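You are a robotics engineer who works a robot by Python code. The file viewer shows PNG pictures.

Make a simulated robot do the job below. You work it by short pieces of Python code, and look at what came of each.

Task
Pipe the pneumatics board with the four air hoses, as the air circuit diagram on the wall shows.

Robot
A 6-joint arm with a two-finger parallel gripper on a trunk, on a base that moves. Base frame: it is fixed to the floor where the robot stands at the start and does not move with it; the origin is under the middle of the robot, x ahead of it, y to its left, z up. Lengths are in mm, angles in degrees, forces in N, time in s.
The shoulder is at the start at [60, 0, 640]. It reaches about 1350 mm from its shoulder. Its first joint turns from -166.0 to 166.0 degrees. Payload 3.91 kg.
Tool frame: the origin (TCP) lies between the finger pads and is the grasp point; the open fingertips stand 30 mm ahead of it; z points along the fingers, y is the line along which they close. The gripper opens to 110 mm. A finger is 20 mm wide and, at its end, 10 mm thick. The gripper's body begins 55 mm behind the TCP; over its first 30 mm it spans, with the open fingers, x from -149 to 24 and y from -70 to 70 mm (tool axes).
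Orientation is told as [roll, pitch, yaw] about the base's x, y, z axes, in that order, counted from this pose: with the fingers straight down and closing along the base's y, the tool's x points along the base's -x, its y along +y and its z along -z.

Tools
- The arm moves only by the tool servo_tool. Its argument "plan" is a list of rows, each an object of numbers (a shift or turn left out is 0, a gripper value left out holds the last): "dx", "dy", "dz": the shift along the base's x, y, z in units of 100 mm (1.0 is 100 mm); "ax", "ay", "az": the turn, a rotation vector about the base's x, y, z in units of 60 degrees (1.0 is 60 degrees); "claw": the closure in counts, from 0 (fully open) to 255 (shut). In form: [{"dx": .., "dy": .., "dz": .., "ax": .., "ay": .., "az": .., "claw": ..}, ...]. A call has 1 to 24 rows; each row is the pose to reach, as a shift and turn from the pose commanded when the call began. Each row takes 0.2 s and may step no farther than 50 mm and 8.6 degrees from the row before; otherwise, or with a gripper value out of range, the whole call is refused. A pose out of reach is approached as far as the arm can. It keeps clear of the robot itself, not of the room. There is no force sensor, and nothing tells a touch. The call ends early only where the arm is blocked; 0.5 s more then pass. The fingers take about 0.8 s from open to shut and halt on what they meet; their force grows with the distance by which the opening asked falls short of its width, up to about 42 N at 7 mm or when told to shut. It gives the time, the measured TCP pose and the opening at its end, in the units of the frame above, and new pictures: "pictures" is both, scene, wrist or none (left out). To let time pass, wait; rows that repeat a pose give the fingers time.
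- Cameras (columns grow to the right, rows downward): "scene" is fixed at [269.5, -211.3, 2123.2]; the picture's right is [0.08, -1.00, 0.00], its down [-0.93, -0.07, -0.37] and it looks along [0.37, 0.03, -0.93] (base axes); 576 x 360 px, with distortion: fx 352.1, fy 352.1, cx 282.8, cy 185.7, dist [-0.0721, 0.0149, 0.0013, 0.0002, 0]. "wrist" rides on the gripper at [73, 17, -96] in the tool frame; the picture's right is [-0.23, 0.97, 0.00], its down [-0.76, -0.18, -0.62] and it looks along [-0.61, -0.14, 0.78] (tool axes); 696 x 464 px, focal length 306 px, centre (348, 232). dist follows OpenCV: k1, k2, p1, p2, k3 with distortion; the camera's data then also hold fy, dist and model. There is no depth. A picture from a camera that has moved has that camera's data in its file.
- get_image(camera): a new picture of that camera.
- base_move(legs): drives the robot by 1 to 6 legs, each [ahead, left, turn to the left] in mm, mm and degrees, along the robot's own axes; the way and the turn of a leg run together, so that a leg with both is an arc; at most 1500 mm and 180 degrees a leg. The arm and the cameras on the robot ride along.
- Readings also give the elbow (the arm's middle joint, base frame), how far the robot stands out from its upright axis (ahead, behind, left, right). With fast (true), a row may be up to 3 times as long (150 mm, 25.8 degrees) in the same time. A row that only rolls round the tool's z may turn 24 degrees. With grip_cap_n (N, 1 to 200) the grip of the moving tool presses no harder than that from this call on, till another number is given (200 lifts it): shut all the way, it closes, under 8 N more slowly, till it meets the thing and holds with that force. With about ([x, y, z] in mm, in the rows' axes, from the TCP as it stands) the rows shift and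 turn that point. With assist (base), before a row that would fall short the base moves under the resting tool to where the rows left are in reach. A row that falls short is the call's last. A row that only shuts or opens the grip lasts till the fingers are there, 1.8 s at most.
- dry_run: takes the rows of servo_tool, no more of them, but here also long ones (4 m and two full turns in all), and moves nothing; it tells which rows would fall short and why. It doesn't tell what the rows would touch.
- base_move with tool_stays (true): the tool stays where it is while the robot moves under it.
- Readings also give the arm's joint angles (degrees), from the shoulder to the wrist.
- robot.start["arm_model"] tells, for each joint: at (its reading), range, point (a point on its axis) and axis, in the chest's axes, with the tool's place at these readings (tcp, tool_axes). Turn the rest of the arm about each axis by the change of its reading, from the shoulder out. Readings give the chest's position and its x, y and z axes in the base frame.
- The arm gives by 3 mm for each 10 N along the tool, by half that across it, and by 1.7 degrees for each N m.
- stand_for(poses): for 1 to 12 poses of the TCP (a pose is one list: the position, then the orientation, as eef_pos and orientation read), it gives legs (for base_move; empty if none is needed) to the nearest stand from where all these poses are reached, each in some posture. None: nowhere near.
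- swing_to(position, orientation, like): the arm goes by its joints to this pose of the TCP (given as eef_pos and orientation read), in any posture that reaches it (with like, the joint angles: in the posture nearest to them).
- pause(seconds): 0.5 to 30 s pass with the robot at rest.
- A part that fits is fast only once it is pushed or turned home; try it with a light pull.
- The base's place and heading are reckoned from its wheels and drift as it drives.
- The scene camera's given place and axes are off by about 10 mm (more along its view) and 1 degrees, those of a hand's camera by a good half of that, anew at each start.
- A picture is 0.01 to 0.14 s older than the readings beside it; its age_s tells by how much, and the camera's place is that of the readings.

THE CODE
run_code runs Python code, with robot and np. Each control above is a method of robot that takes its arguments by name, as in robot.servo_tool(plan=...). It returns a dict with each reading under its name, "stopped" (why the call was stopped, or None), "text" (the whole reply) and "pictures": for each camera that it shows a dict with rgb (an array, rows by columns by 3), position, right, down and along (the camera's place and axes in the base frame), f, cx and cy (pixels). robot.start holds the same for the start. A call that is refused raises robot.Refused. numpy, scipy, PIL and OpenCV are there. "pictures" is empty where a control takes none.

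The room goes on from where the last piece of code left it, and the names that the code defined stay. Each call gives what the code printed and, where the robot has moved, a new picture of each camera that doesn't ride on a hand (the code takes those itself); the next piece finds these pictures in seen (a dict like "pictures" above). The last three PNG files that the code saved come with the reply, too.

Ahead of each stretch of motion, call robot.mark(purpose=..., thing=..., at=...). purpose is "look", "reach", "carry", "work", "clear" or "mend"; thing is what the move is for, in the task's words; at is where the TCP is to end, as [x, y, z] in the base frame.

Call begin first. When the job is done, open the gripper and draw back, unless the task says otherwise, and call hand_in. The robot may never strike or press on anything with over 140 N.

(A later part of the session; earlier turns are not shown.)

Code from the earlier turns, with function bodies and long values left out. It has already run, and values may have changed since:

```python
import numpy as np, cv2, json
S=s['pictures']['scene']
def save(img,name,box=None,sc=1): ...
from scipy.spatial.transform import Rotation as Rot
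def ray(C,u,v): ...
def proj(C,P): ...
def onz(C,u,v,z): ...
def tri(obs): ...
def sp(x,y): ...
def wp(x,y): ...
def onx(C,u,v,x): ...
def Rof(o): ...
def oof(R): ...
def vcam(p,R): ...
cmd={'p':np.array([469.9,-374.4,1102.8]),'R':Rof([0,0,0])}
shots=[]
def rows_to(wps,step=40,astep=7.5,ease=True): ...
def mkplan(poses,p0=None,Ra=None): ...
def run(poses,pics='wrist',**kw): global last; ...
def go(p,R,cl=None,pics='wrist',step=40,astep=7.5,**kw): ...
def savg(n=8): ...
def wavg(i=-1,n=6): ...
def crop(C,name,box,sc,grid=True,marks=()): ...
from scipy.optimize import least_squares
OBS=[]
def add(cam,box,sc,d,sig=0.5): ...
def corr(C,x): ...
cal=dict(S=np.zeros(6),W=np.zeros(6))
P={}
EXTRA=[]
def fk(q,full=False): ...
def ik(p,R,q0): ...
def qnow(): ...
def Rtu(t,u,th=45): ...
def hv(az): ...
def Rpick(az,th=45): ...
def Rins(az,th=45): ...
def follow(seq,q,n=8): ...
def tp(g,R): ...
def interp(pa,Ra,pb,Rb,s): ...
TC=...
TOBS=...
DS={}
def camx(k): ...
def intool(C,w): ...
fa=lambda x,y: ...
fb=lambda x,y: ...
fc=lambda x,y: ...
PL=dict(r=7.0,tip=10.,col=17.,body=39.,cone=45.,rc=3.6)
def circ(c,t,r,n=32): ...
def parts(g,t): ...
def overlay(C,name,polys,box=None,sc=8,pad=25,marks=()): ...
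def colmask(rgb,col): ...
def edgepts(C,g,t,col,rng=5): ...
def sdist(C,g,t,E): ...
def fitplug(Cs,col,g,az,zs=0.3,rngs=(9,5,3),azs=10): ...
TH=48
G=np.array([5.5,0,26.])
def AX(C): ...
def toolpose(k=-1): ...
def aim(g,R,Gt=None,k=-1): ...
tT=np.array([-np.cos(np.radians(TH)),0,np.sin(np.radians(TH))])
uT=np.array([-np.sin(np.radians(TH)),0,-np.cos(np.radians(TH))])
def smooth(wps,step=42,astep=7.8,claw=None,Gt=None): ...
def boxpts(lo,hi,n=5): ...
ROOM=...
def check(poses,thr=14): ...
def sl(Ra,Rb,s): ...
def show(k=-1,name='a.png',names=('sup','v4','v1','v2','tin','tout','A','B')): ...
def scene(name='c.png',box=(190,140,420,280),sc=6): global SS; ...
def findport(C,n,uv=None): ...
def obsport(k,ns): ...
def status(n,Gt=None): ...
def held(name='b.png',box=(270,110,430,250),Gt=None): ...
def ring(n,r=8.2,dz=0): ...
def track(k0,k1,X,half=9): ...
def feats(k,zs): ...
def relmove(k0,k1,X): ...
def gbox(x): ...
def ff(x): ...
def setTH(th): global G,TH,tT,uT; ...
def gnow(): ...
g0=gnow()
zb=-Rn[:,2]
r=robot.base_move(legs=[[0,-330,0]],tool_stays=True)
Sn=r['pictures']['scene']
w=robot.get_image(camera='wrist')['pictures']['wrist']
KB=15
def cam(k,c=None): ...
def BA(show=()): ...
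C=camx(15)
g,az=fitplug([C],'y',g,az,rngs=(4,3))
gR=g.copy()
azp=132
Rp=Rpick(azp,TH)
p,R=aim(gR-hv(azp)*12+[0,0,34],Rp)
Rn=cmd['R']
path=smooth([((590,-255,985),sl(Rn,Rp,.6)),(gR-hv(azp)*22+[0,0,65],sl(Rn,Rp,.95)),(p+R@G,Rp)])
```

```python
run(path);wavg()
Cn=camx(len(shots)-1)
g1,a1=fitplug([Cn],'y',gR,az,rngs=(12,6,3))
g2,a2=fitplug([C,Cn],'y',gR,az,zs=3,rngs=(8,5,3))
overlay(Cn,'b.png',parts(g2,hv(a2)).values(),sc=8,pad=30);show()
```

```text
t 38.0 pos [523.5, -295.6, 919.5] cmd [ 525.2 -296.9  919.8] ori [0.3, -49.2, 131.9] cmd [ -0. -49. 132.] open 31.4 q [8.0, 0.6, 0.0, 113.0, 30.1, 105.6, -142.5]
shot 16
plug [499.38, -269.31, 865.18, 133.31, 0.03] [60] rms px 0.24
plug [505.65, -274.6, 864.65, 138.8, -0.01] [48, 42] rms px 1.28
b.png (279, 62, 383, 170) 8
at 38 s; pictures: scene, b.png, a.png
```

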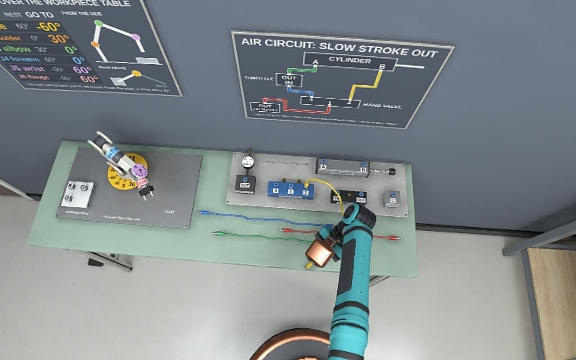

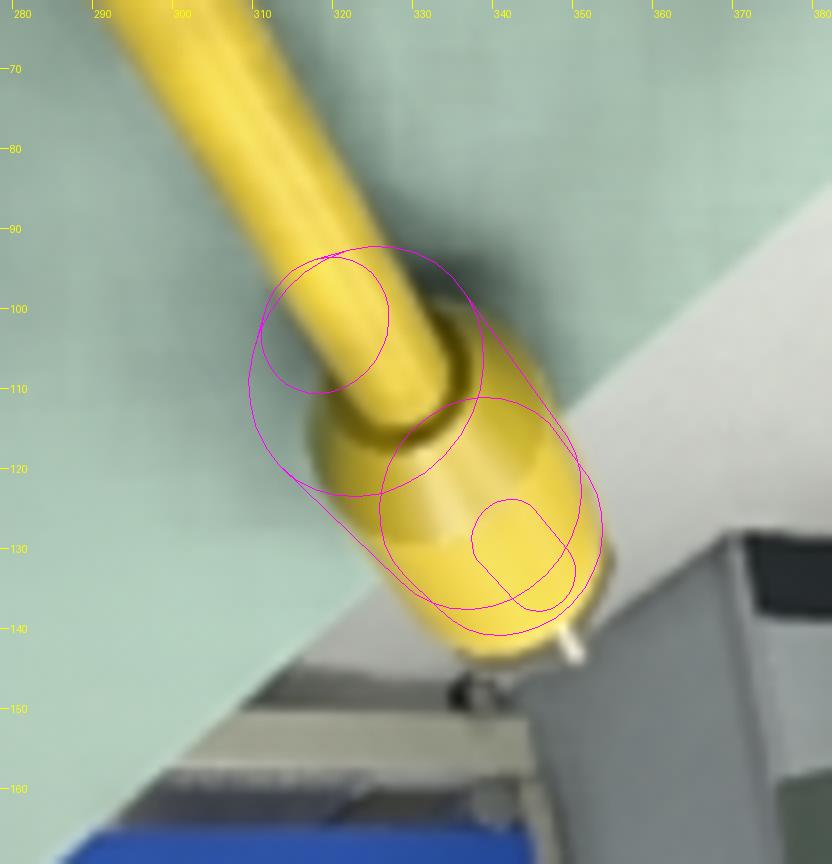

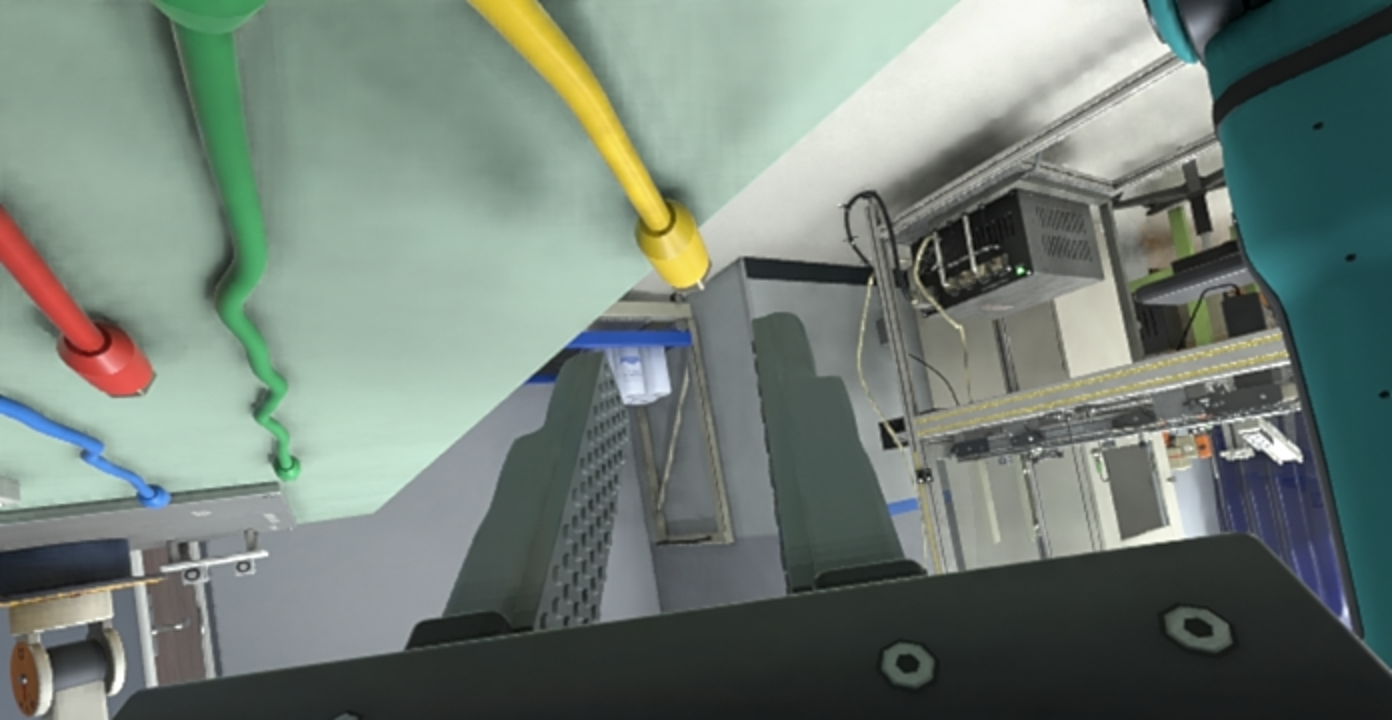

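```python
old=SS;SS=savg(8)
im=np.hstack([old['rgb'][235:285,290:340],SS['rgb'][235:285,290:340]]);save(im,'a.png',None,14)
gr7,ar7=fitplug([camx(7)],'r',onz(camx(7),535,247,865.2),90)
gr16,ar16=fitplug([Cn],'r',gr7,ar7,rngs=(12,6,3))
print(onz(Cn,300,137,858.3),onz(Cn,385,80,858.3),onz(Cn,470,6,858.3),onz(C,620,172,858.3),onz(C,545,250,858.3),onz(camx(4),480,110,858.3),onz(camx(0),200,140,858.3))
overlay(Cn,'b.png',parts(g1,hv(a1)).values(),sc=10,pad=20)
```

```text
plug [623.27, -184.81, 865.18, 91.36, 0.14] [59] rms px 0.26
plug [620.89, -177.69, 865.2, 90.39, -0.03] [53] rms px 0.17
[ 502.8 -234.6  858.3] [ 490.8 -298.7  858.3] [ 490.9 -341.3  858.3] [ 494.  -299.4  858.3] [ 495.1 -213.4  858.3] [482.  287.2 858.3] [ 495.5 -550.4  858.3]
b.png (298, 80, 375, 166) 10
at 38 s; pictures: a.png, b.png
```

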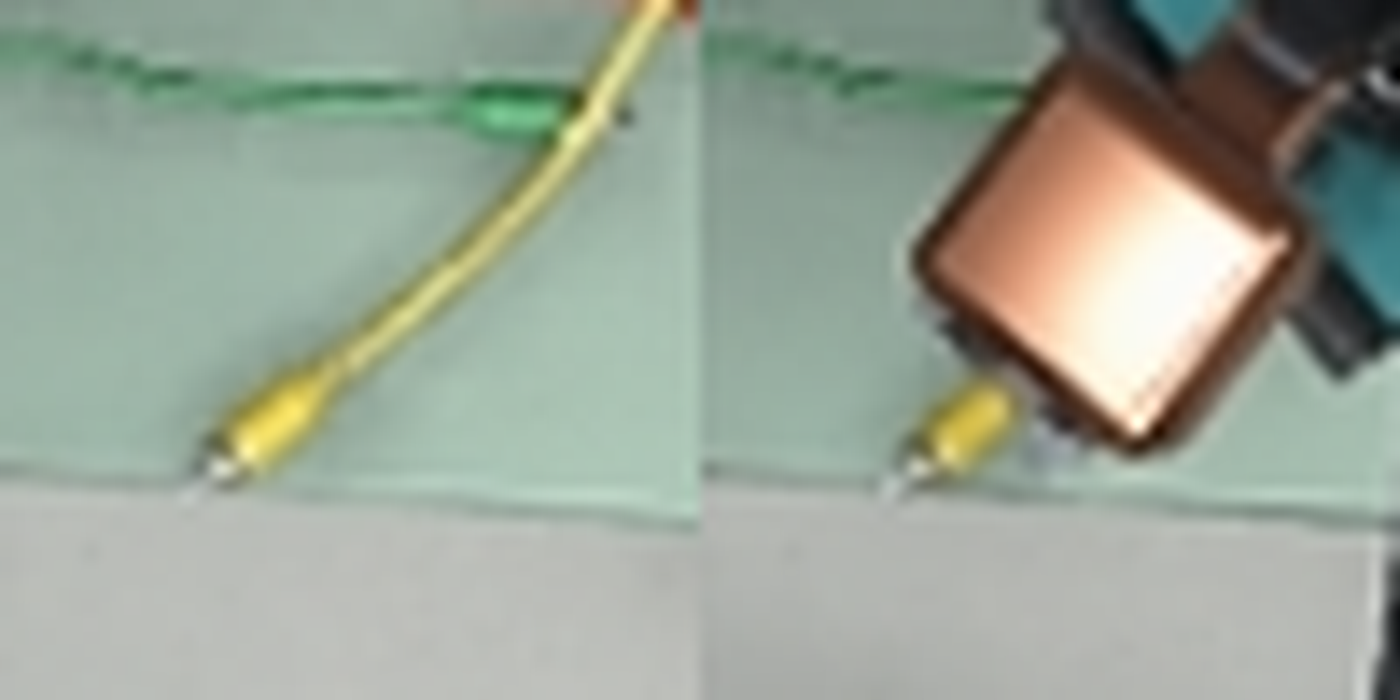

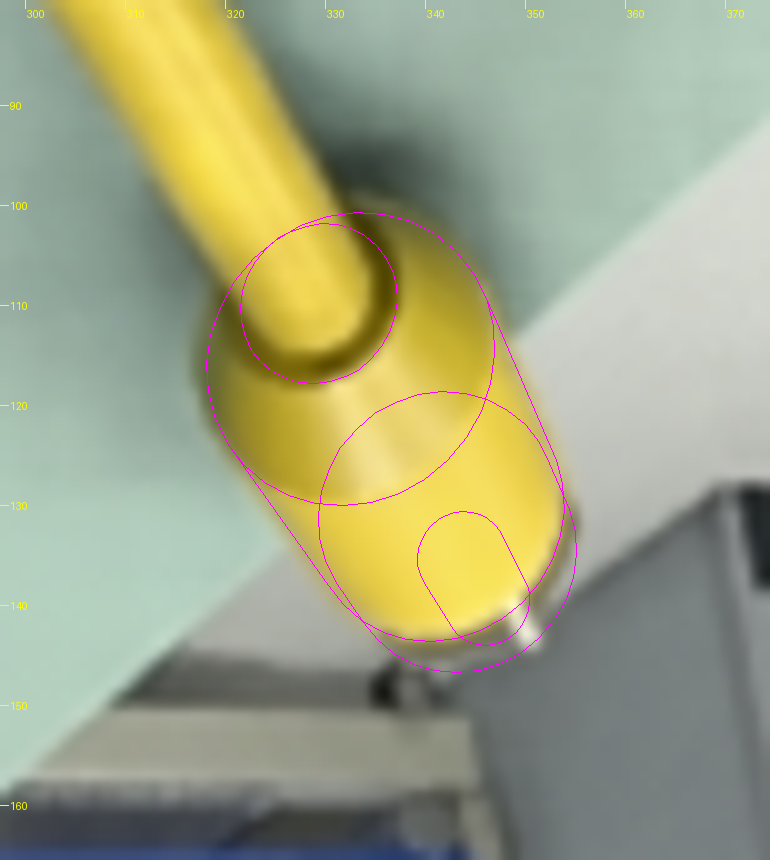

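```python
def tri2(Ca,ga,Cb,gb): return tri([(Ca,*proj(Ca,ga)[0]),(Cb,*proj(Cb,gb)[0])])
print(tri2(camx(7),gr7,Cn,gr16));gt,_=tri2(C,gR,Cn,g1);print(gt,_)
g2,a2=fitplug([C,Cn],'y',gt,134,zs=3,rngs=(4,3))
g1,a1=fitplug([Cn],'y',g2,134,rngs=(4,3))
print(toolpose()[0],shots[-1]['tcp'],cmd['p'])
```

```text
(array([ 621.7, -184.3,  866.3]), [2.0, 2.0])
[ 505.4 -274.9  867.2] [2.1, 2.1]
plug [505.44, -274.34, 864.78, 139.12, -0.11] [41, 44] rms px 1.32
plug [498.93, -268.67, 864.86, 133.31, -0.05] [60] rms px 0.24
[ 523.5 -295.1  919.5] [ 523.5 -295.6  919.5] [ 525.2 -296.9  919.8]
at 38 s; pictures: none, as the robot has not moved
```

```python
g1,a1=fitplug([Cn],'y',onz(Cn,*proj(Cn,g1)[0],867),134,rngs=(4,3))
p,R=aim(g1+[0,0,0.0],Rp)
run(rows_to([(p-hv(azp)*2+[0,0,8],R,None),(p,R,None)],step=15));wavg()
pp,RR=toolpose();print('G at',pp+RR@G,'eef',shots[-1]['tcp']+shots[-1]['R']@G)
GT=G.copy();held('a.png')
```

```text
plug [501.86, -272.82, 866.96, 133.28, 0.48] [62] rms px 0.25
t 39.2 pos [512.8, -285.7, 889.2] cmd [ 514.5 -286.5  888.5] ori [0.3, -49.0, 131.7] cmd [  0. -49. 132.] open 31.4 q [7.1, 0.6, 0.0, 116.4, 30.1, 102.3, -143.5]
shot 17
G at [ 502.1 -274.   867. ] eef [ 502.  -273.8  868. ]
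a.png (270, 110, 430, 250) 7
at 39 s; pictures: scene, a.png
```

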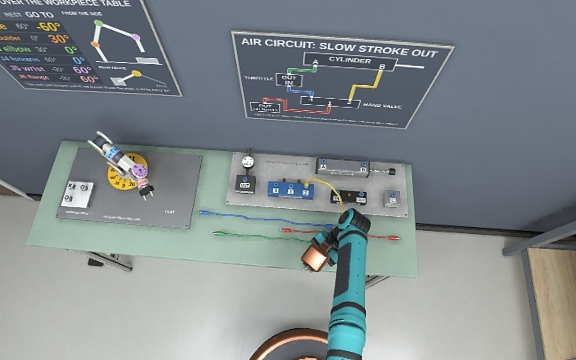

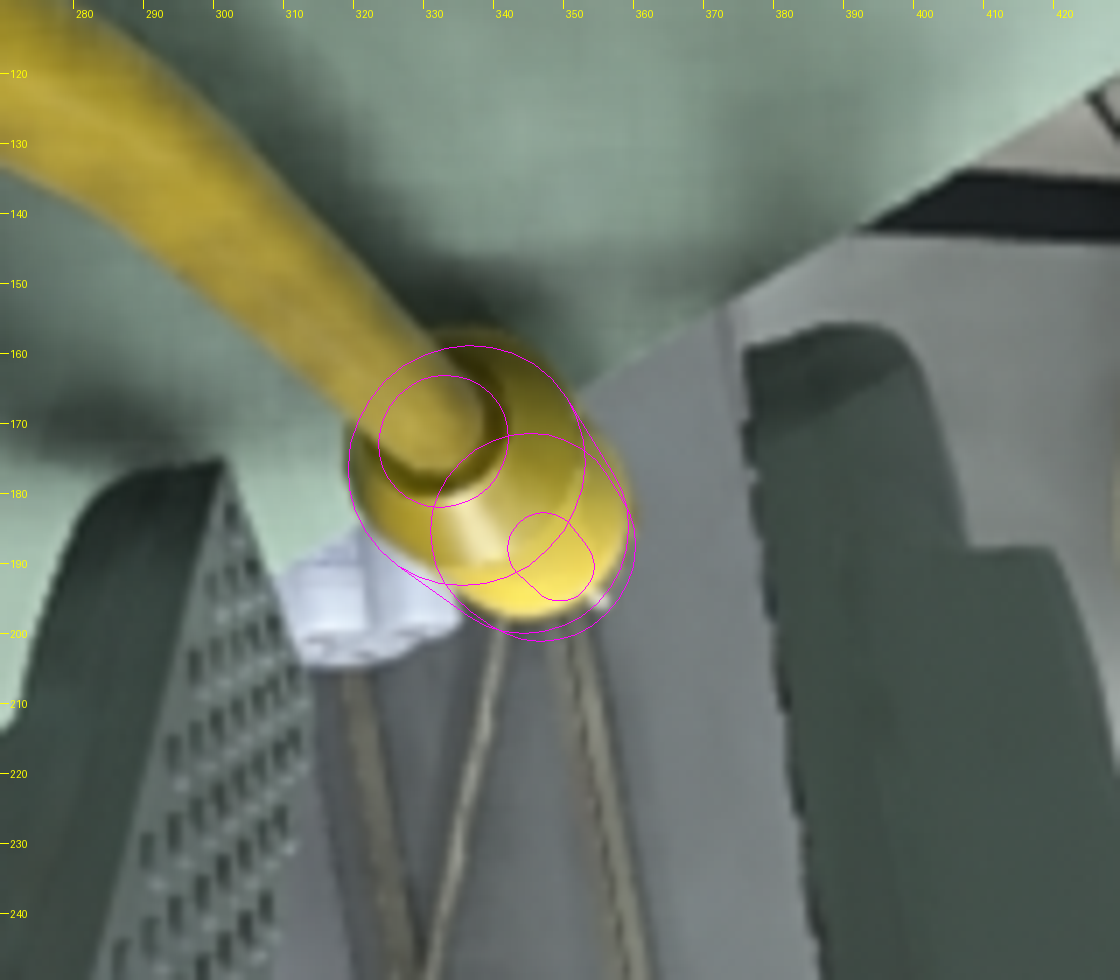

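```python
run([(cmd['p']+[0,0,-0.7],cmd['R'],None),(cmd['p']+[0,0,-0.7],cmd['R'],255)]);wavg()
held('a.png')
gB=gnow();Rg=cmd['R']
Ri=Rins(140,TH)
hov=P['B']+[0,0,27+32]+hv(140)*34
path=smooth([(gB+[18,-14,55],sl(Rg,Ri,.1)),((650,-380,1015),sl(Rg,Ri,.5)),((790,-425,1020),sl(Rg,Ri,.88)),(hov,Ri)],step=30,astep=6.5)
check(path+[(tp(P['B']+[0,0,16],Ri),Ri,None)],thr=16)
print(robot.dry_run(plan=mkplan(path+[(tp(P['B']+[0,0,16],Ri),Ri,None)]))['text'])
```

```text
t 39.8 pos [512.7, -286.1, 889.5] cmd [ 514.5 -286.5  887.8] ori [0.3, -49.3, 131.7] cmd [  0. -49. 132.] open 12.2 q [7.1, 0.7, 0.0, 116.4, 30.2, 102.4, -143.5]
shot 18
a.png (270, 110, 430, 250) 7
19 rows; near: {('tips', 'table'): (15.5, 0), ('gopro', 'thr'): (12.1, 18), ('gopro', 'ptin'): (2.4, 18), ('tips', 'cyl'): (12.0, 18), ('tips', 'pB'): (3.1, 18)}
q min [  -0.2   -2.2   91.4  -34.2   46.1 -143.1] max [   7.1   12.3  114.9   29.3  102.5 -124. ] maxstep [1.8 3.1 3.2 4.9 5.1 3.5]
every row is in reach
at 40 s; pictures: scene, a.png
```

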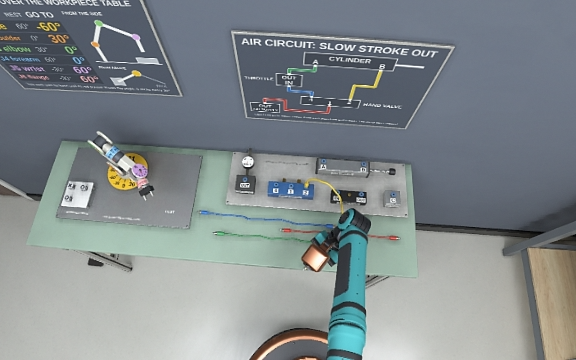

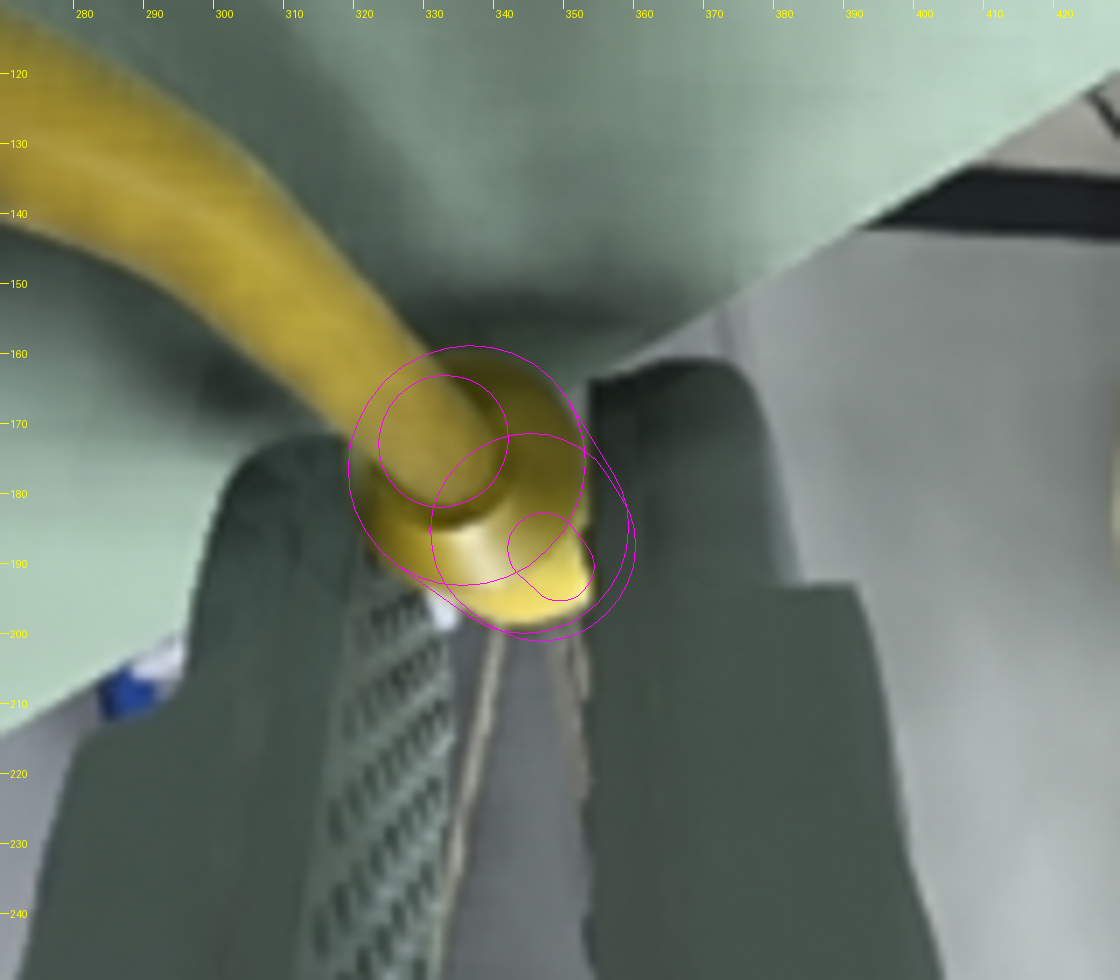

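```python
robot.mark(purpose='carry',thing='yellow air hose to cylinder port B',at=tp(P['B']+[0,0,17],Ri).tolist())
run(path);wavg();show();held('b.png');scene(box=(230,130,420,280))
```

```text
t 44.1 pos [847.0, -412.8, 1001.8] cmd [ 847.2 -414.2 1000.2] ori [0.3, 41.0, 139.7] cmd [ -0.  41. 140.] open 12.2 q [-0.4, 8.8, 0.0, 92.2, -33.7, 50.7, -124.3]
shot 19
b.png (270, 110, 430, 250) 7
at 44 s; pictures: scene, a.png, b.png, c.png
```

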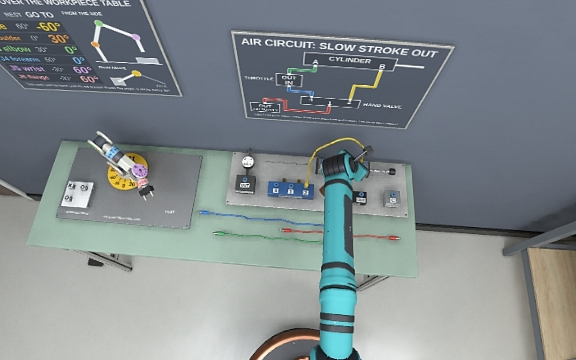

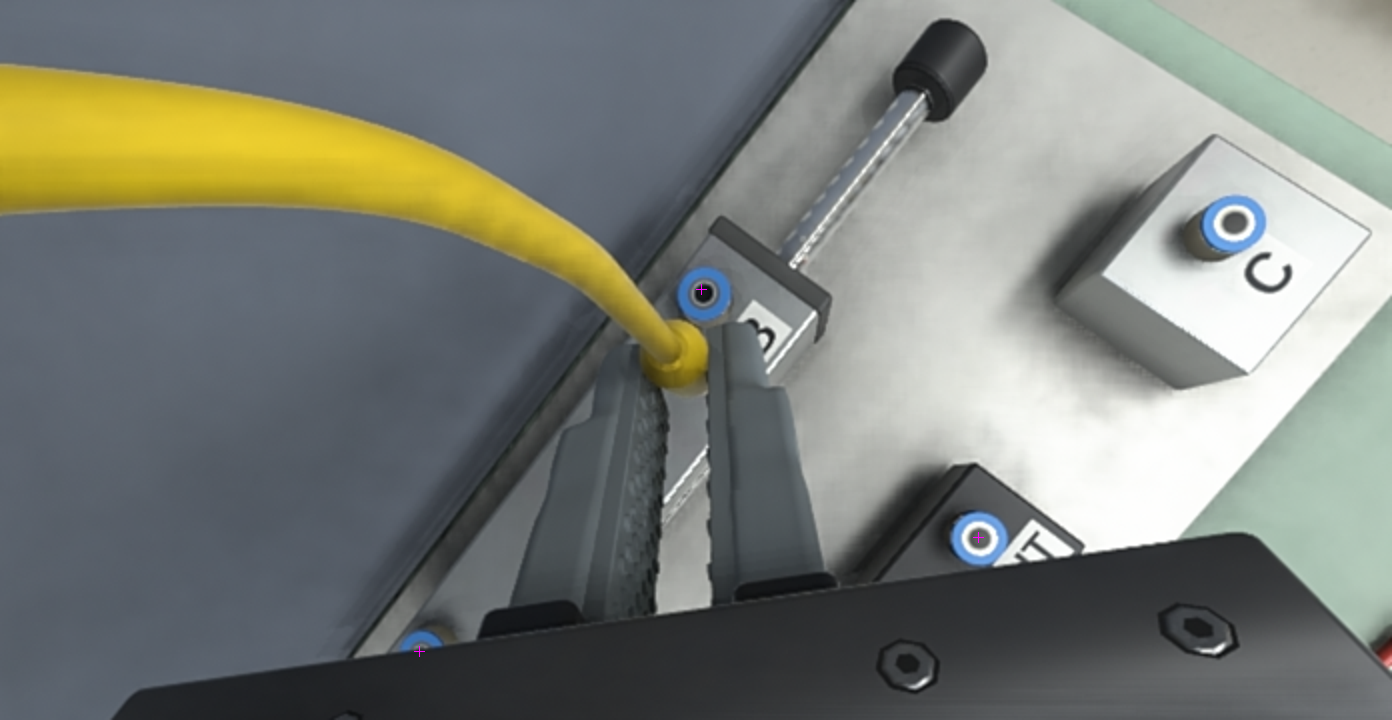

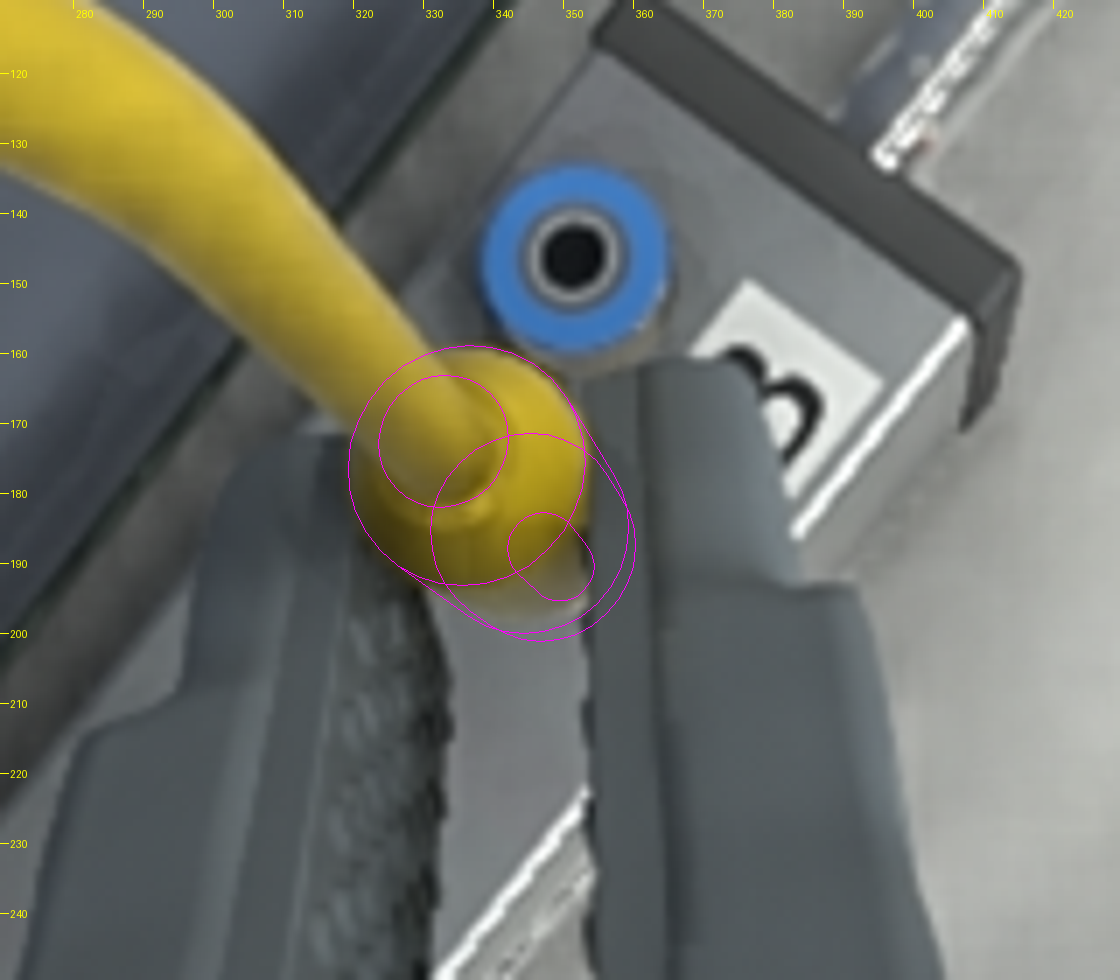

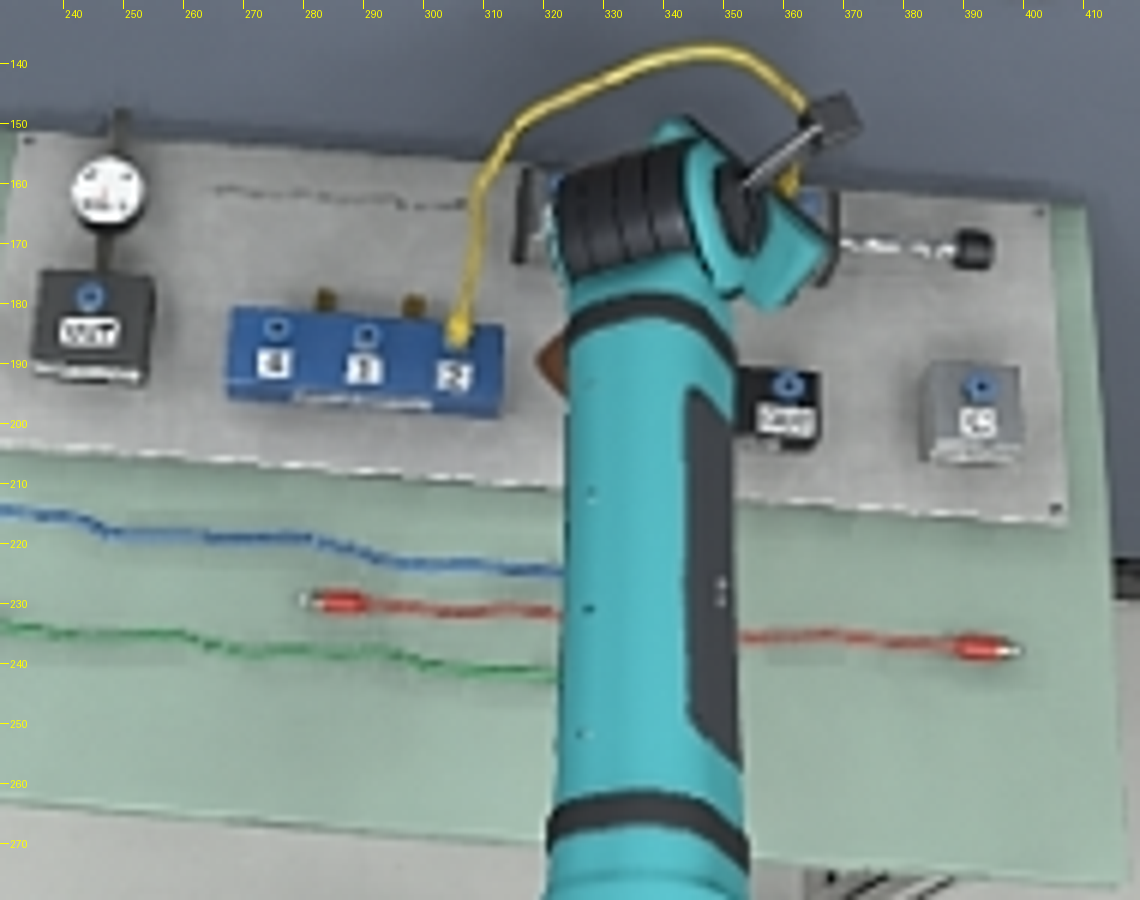

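```python
k=len(shots)-1
obsport(k,['B','tout','C'])
BA(show=['B','tout','C','v1']);BA(show=['B','tout','A'])
def tv(th): return np.array([-np.cos(np.radians(th)),0,np.sin(np.radians(th))])
def heldv(name,k,g,th,box=(305,145,375,215)):
    T=cam('T');T['rgb']=shots[k]['rgb'];overlay(T,name,parts(g,tv(th)).values(),box=box,sc=13)
G48=np.array([5.5,0,26.]);u48=np.array([-np.sin(np.radians(48)),0,-np.cos(np.radians(48))])
heldv('a.png',9,G48-0.3*u48+[0,-.2,0]-1.2*tv(48),48)
heldv('b.png',k,G+0.2*uT+[0,-.1,0]-1*tT,43.5)
heldv('c.png',k-1,G+0.2*uT+[0,-.1,0]-1*tT,43.5)
```

```text
B pred [350.1 144.3] found [351.48, 146.15] dia mm [5.9 6.2]
tout pred [488.5 268. ] found [489.24, 268.83] dia mm [6.9 7.2]
C pred [613.9 108.6] found [616.88, 110.88] dia mm [6.8 7.8]
B [ 889.3 -449.3  925.1] +- [1.2 1.  1.2] [(1, 0.3), ('S', 0.3), (19, 0.2)]
C [ 780.7 -561.6  915.4] +- [1.1 1.2 1.1] [(1, 0.3), ('S', 0.3), (19, 0.3)]
tout [ 773.9 -445.2  907.8] +- [1.  0.9 0.9] [(1, 0.2), ('S', 0.1), (19, 0.2)]
v1 [ 779.  -185.6  915. ] +- [0.7 0.5 0.8] [('S', 0.1), (1, 0.2), (2, 0.2), (7, 0.1), (14, 0.1), (15, 0.1)]
rms 0.56 W [3.3, 0.32, 6.87, -0.1, -0.48, -0.17] B [0.57, -0.02, 0.12] last [-0.04, -0.26, -0.03, 0.07, -0.08, -0.13]
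A [ 886.9 -299.2  925.3] +- [1.9 0.8 1.2] [('S', 0.3), (1, 0.0), (2, 0.2)]
B [ 889.  -449.5  925.3] +- [1.2 1.  1.2] [(1, 0.2), ('S', 0.3), (19, 0.0)]
tout [ 773.6 -445.2  907.8] +- [1.  0.9 0.9] [(1, 0.1), ('S', 0.1), (19, 0.0)]
rms 0.54 W [3.42, 0.36, 6.87, -0.11, -0.48, -0.17] B [1.3, -0.33, 0.13] last [0.24, -0.1, -0.02, 0.0, 0.02, -0.01]
a.png (305, 145, 375, 215) 13
b.png (305, 145, 375, 215) 13
c.png (305, 145, 375, 215) 13
at 44 s; pictures: a.png, b.png, c.png
```

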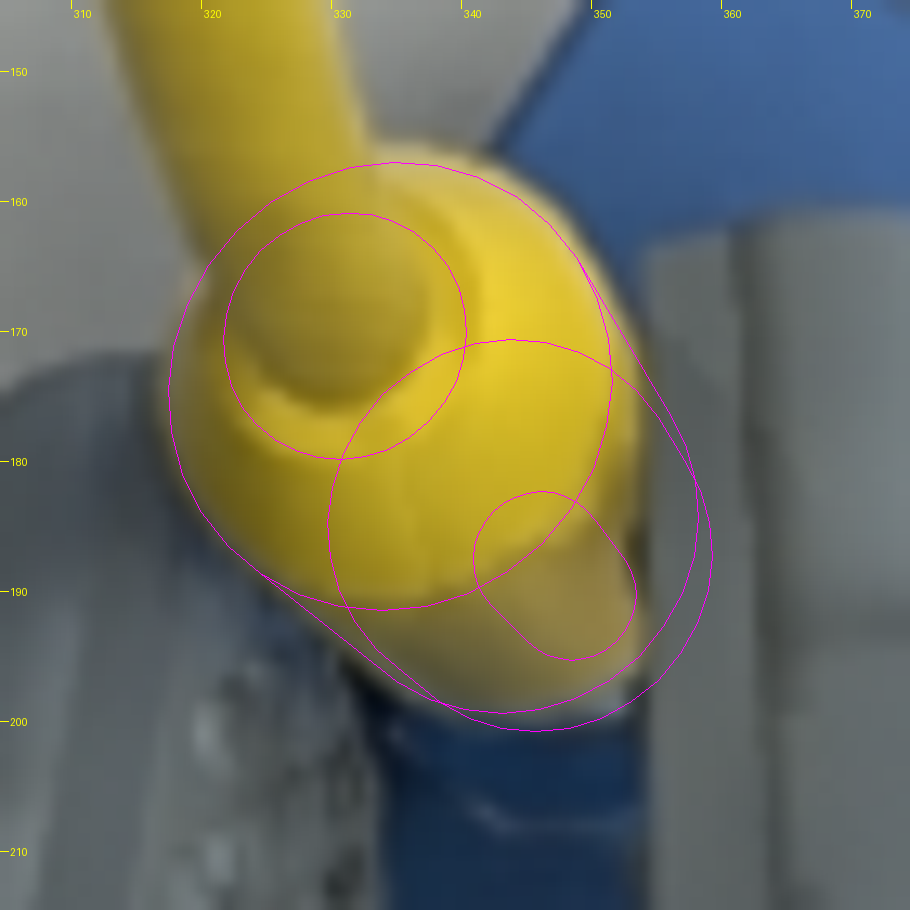

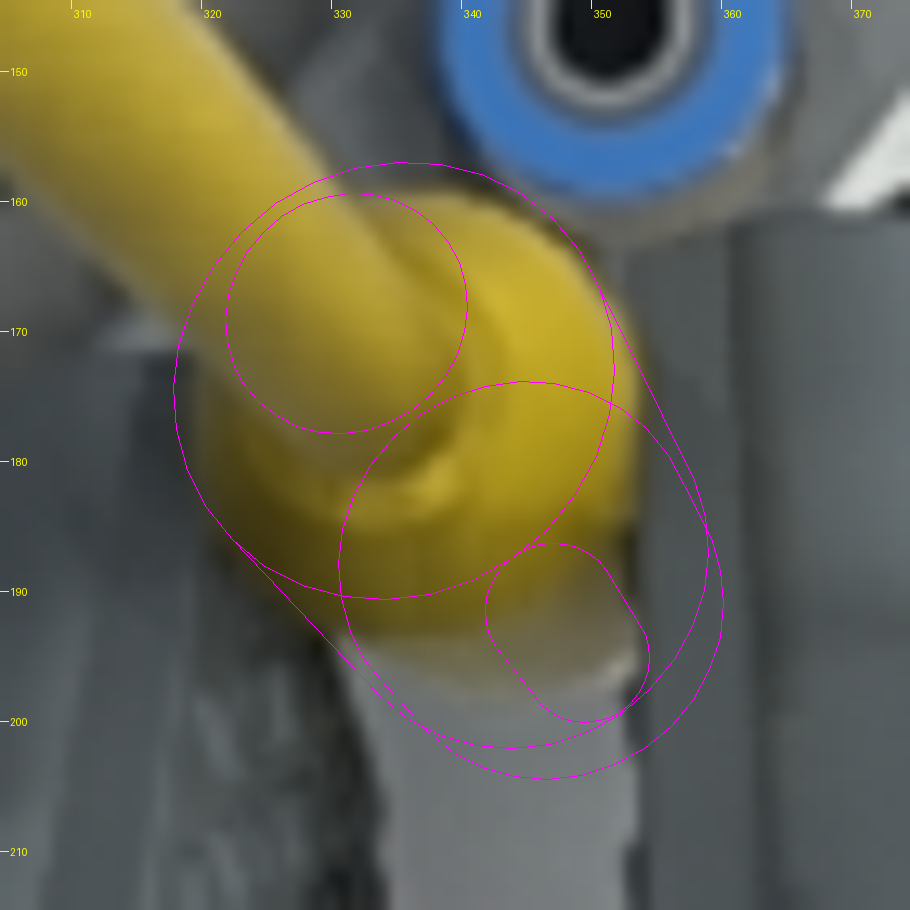

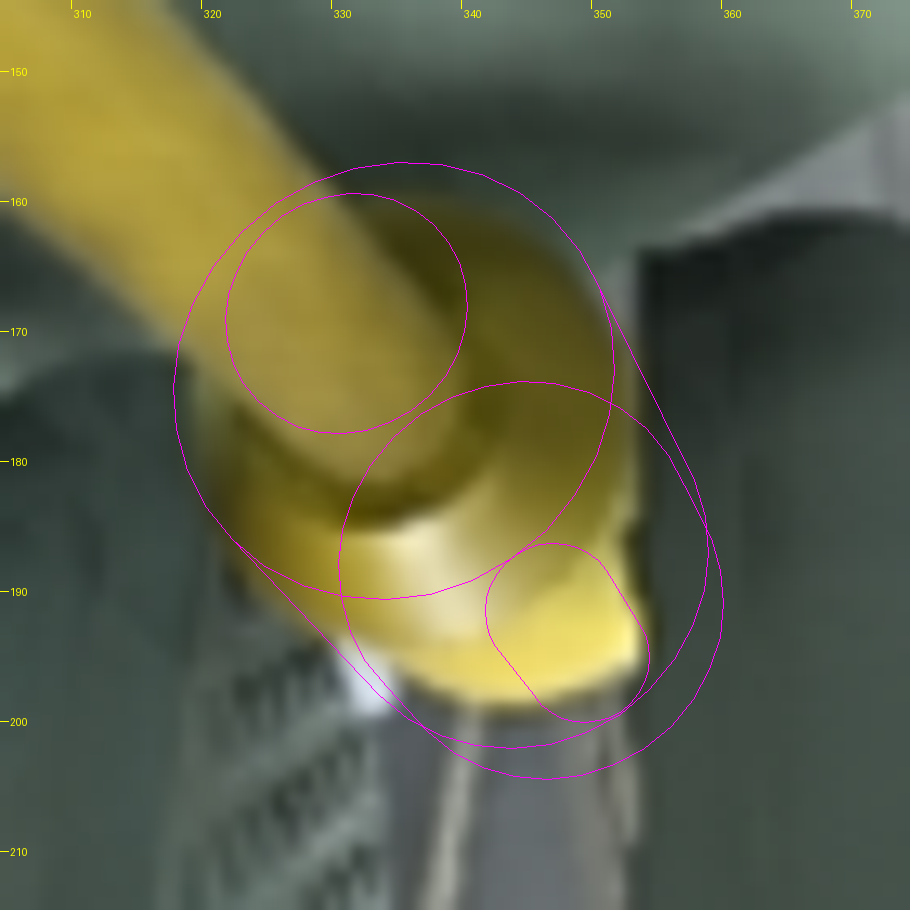

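```python
def uv_(th): return np.array([-np.sin(np.radians(th)),0,-np.cos(np.radians(th))])
def fitheld(ringb,ringr,front,ds=0.,top=None):
    """from the back ring's lowest row and rightmost column, and the body's lowest row"""
    T=cam('T')
    def mk(x): return G+x[0]*uT+[0,x[2],0]+ds*tT,x[1]
    def f(x):
        g,th=mk(x);pp=parts(g,tv(th));b=proj(T,pp['back']);o=proj(T,pp['body'])
        r=[b[:,1].max()-ringb,b[:,0].max()-0-ringr+.7,o[:,1].max()-front,x[2]/.3]
        return r
    s=least_squares(f,[0.,TH,0.]);print('held du,th,dy',np.round(s.x,2).tolist());return mk(s.x)
gH,thH=fitheld(184.9,343.6,198.3)
heldv('b.png',k,gH,thH);heldv('c.png',k-1,gH,thH)
```

```text
held du,th,dy [-0.0, 53.22, 0.08]
b.png (305, 145, 375, 215) 13
c.png (305, 145, 375, 215) 13
at 44 s; pictures: b.png, c.png
```

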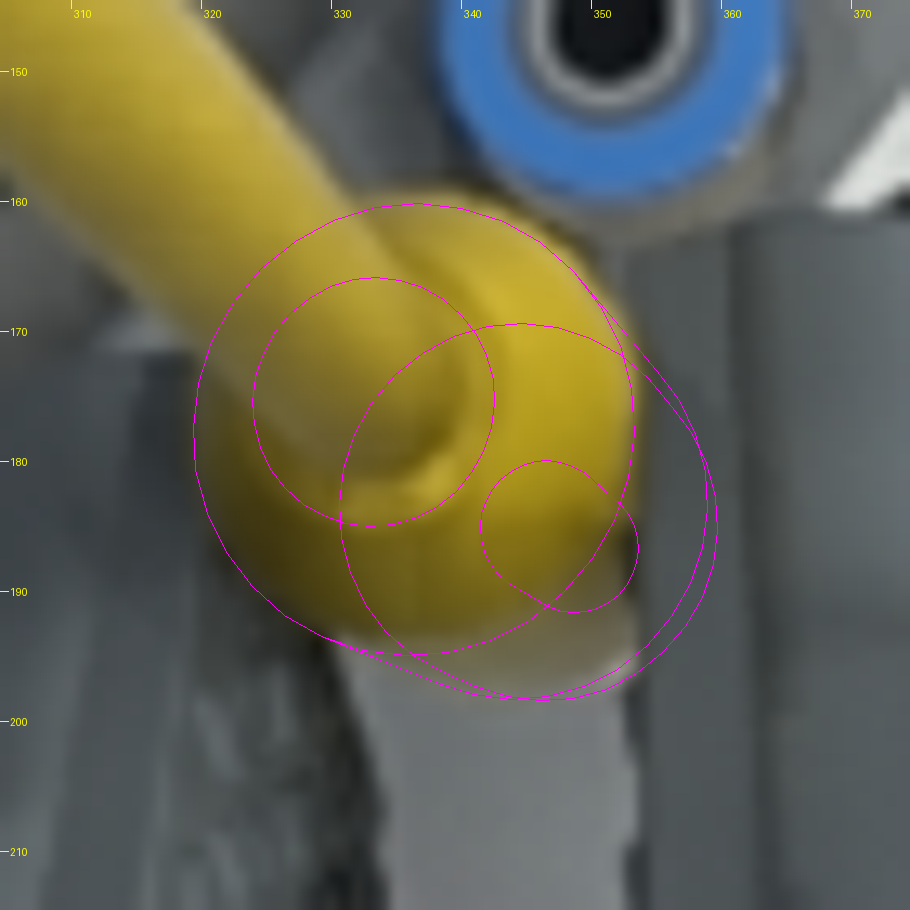

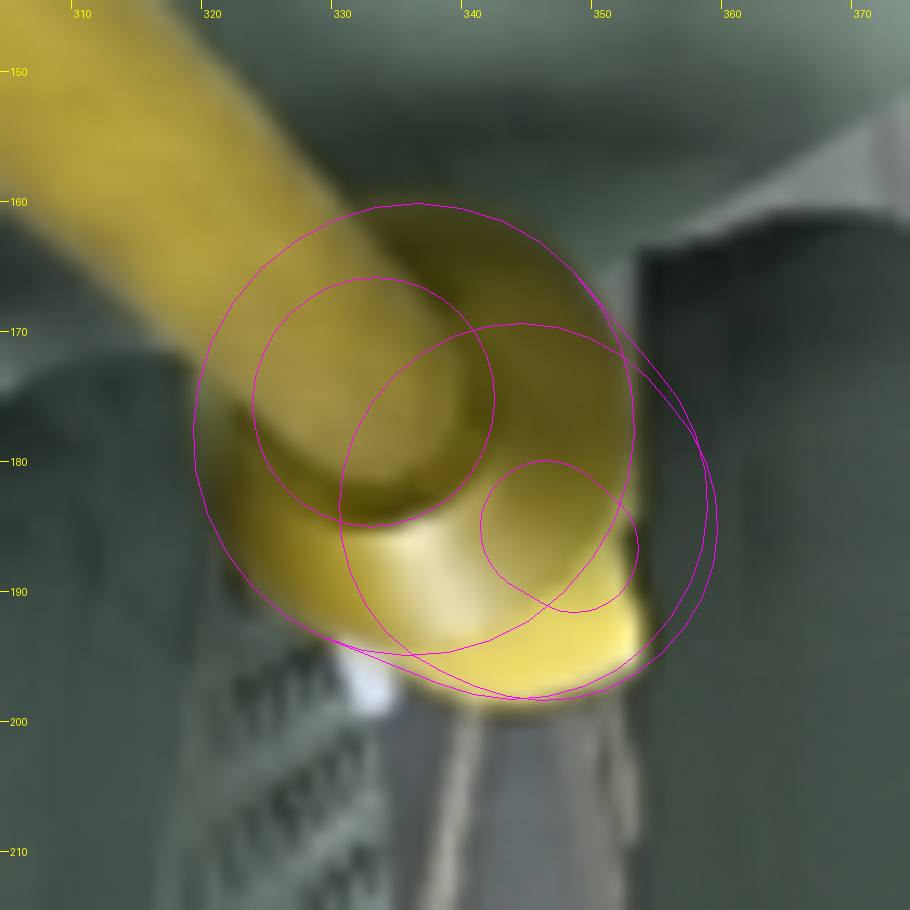

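```python
ROOM.update(valve=((748,-271,869),(797,-100,905)),thr=((745,-466,869),(786,-335,897.8)),cyl=((852,-472,869),(903,-277,915.2)),clamp=((745,-588,869),(797,-535,905.3)),supply=((742,-45,869),(803,15,910.4)))
def cast(C,u,v):
    o,r=ray(C,u,v);best=1e9
    for n,(lo,hi) in ROOM.items():
        if n in('toy',) or n.startswith('plug'):continue
        lo=np.array(lo,float)-[1.5,1.5,0];hi=np.array(hi,float)+[1.5,1.5,0]
        a=(lo-o)/r;b=(hi-o)/r;t0=np.minimum(a,b).max();t1=np.maximum(a,b).min()
        if t0<t1 and 0<t0<best:best=t0
    return o+r*best if best<600 else None
def clearmask(k):
    rgb=shots[k]['rgb'];m=np.zeros(rgb.shape[:2],np.uint8);m[8:,8:-8]=255
    cv2.fillPoly(m,[np.int32([(0,335),(225,300),(270,200),(292,160),(325,145),(392,148),(410,190),(428,272),(696,245),(696,464),(0,464)])],0)
    f=rgb.astype(float);s=f.sum(2)+30
    hose=(((f[...,0]+f[...,1])/2-f[...,2])/s>.13)|((f[...,0]-f[...,1])/s>.15)|((f[...,1]-f[...,0])/s>.14)&(f[...,1]>f[...,2])|(f[...,2]-f[...,0])/s>.9
    m[cv2.dilate(hose.astype(np.uint8),np.ones((15,15)))>0]=0;return m
def localize(k0,k1=-1,dbg=None):
    """refine picture k1's camera place on picture k0's corners"""
    k1%=len(shots);DS.pop(k1,None);A,B=camx(k0),cam(k1)
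    ga,gb=[cv2.cvtColor(shots[k]['rgb'],cv2.COLOR_RGB2GRAY) for k in(k0,k1)];m1=clearmask(k1)
    F=cv2.goodFeaturesToTrack(ga,70,0.015,7,mask=clearmask(k0),blockSize=5)[:,0];X=[];U=[]
    for u in F:
        x=cast(A,*u)
        if x is None: continue
        v=proj(B,x)[0]
        if not(10<v[0]<686 and 10<v[1]<400) or not m1[int(v[1]),int(v[0])]:continue
        J=np.stack([(proj(A,onz(B,*(v+d),x[2]))[0]-proj(A,x)[0]) for d in([1,0],[0,1])],1);h=6
        M=np.c_[J,u-J@[h,h]];tpl=cv2.warpAffine(ga,M,(2*h+1,)*2,flags=cv2.INTER_CUBIC|cv2.WARP_INVERSE_MAP)
        sr=7;win=cv2.getRectSubPix(gb,(2*(h+sr)+1,)*2,(float(v[0]),float(v[1])));cc=cv2.matchTemplate(win,tpl,cv2.TM_CCOEFF_NORMED);_,mx,_,(i,j)=cv2.minMaxLoc(cc)
        if mx<.9 or i in(0,2*sr) or j in(0,2*sr):continue
        pk=lambda a,b,c:(a-c)/(2*(a-2*b+c)-1e-9)
        X.append(x);U.append(v+[i-sr+pk(cc[j,i-1],cc[j,i],cc[j,i+1]),j-sr+pk(cc[j-1,i],cc[j,i],cc[j+1,i])])
    if len(X)<4: print('few points',len(X));return
    X=np.array(X);U=np.array(U)
    s=least_squares(lambda x:np.r_[(proj(corr(B,x),X)-U).ravel()/.4,x/[1.2,1.2,1.2,.2,.2,.2]],np.zeros(6),loss='soft_l1')
    DS[k1]=s.x;e=np.linalg.norm(proj(corr(B,s.x),X)-U,axis=1);print('localize',len(X),'pts, median',np.round(np.median(e),2),'shift',np.round(s.x,2).tolist())
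def status(n):
    p,R=toolpose();w=shots[-1]
    print('G rel port: cam',p+R@GT-P[n],'eef',w['tcp']+w['R']@GT-P[n],'cmd',cmd['p']+cmd['R']@GT-P[n],'axis',np.round(R@tT,3).tolist())
GT=gH.copy();thH=52.7;tT=tv(thH);Ri=Rins(140,thH);kref=k
p,R=aim(P['B']+[0,0,27+6],Ri,GT)
path=smooth([(p+R@G+[0,0,9]+hv(140)*4,R),(p+R@G,R)],step=16);check(path+[(p+[0,0,-17],R,None)])
run(path);wavg();localize(kref);status('B');held()
```

```text
5 rows; near: {('gopro', 'ptin'): (12.0, 4), ('tips', 'cyl'): (12.7, 4), ('tips', 'pB'): (3.0, 4)}
q min [   0.3    9.8   89.2  -32.2   48.9 -129.6] max [   2.2   12.9   91.4  -28.3   51.  -125.9] maxstep [1.  1.3 1.5 2.1 1.5 2.1]
t 45.4 pos [871.4, -435.5, 976.5] cmd [ 872.5 -438.3  974.8] ori [0.3, 37.4, 139.8] cmd [  0.   37.3 140. ] open 12.2 q [1.9, 12.1, 0.0, 89.7, -29.1, 51.0, -128.7]
shot 20
Traceback (most recent call last):
  File "code46", line 43, in <module>
    run(path);wavg();localize(kref);status('B');held()
                     ~~~~~~~~^^^^^^
  File "code46", line 20, in localize
    ga,gb=[cv2.cvtColor(shots[k]['rgb'],cv2.COLOR_RGB2GRAY) for k in(k0,k1)];m1=clearmask(k1)
                                                                                ~~~~~~~~~^^^^
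  File "code46", line 15, in clearmask
    hose=(((f[...,0]+f[...,1])/2-f[...,2])/s>.13)|((f[...,0]-f[...,1])/s>.15)|((f[...,1]-f[...,0])/s>.14)&(f[...,1]>f[...,2])|(f[...,2]-f[...,0])/s>.9
         ~~~~~~~~~~~~~~~~~~~~~~~~~~~~~~~~~~~~~~~~~~~~~~~~~~~~~~~~~~~~~~~~~~~~~~~~~~~~~~~~~~~~~~~~~~~~~~~~~~~~~~~~~~~~~~~~~~~~^~~~~~~~~~~~~~~~~~~~~~
TypeError: ufunc 'bitwise_or' not supported for the input types, and the inputs could not be safely coerced to any supported types according to the casting rule ''safe''
at 45 s; pictures: scene
```

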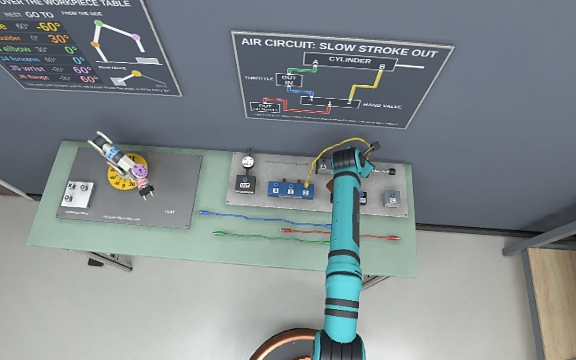

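```python
def clearmask(k):
    rgb=shots[k]['rgb'];m=np.zeros(rgb.shape[:2],np.uint8);m[8:,8:-8]=255
    cv2.fillPoly(m,[np.int32([(0,335),(225,300),(270,200),(292,160),(325,145),(392,148),(410,190),(428,272),(696,245),(696,464),(0,464)])],0)
    f=rgb.astype(float);s=f.sum(2)+30
    hose=(((f[...,0]+f[...,1])/2-f[...,2])/s>.13)|((f[...,0]-f[...,1])/s>.15)|(((f[...,1]-f[...,0])/s>.14)&(f[...,1]>f[...,2]))
    m[cv2.dilate(hose.astype(np.uint8),np.ones((15,15)))>0]=0;return m
localize(kref);status('B')
def held(name='b.png',box=(280,120,420,235),n=None):
    T=cam('T');T['rgb']=shots[-1]['rgb'];L=list(parts(GT,tT).values())
    if n:
        p,R=toolpose();L+=[(ring(n)-p)@R]
    overlay(T,name,L,box=box,sc=8)
held(n='B')
```

```text
localize 19 pts, median 1.03 shift [-0.46, 4.65, -5.53, 1.04, -1.04, -0.45]
G rel port: cam [-1.   3.3 39. ] eef [-2.3  0.8 33.8] cmd [-1.2 -1.9 32.1] axis [0.022, -0.006, -1.0]
b.png (280, 120, 420, 235) 8
at 45 s; pictures: b.png
```

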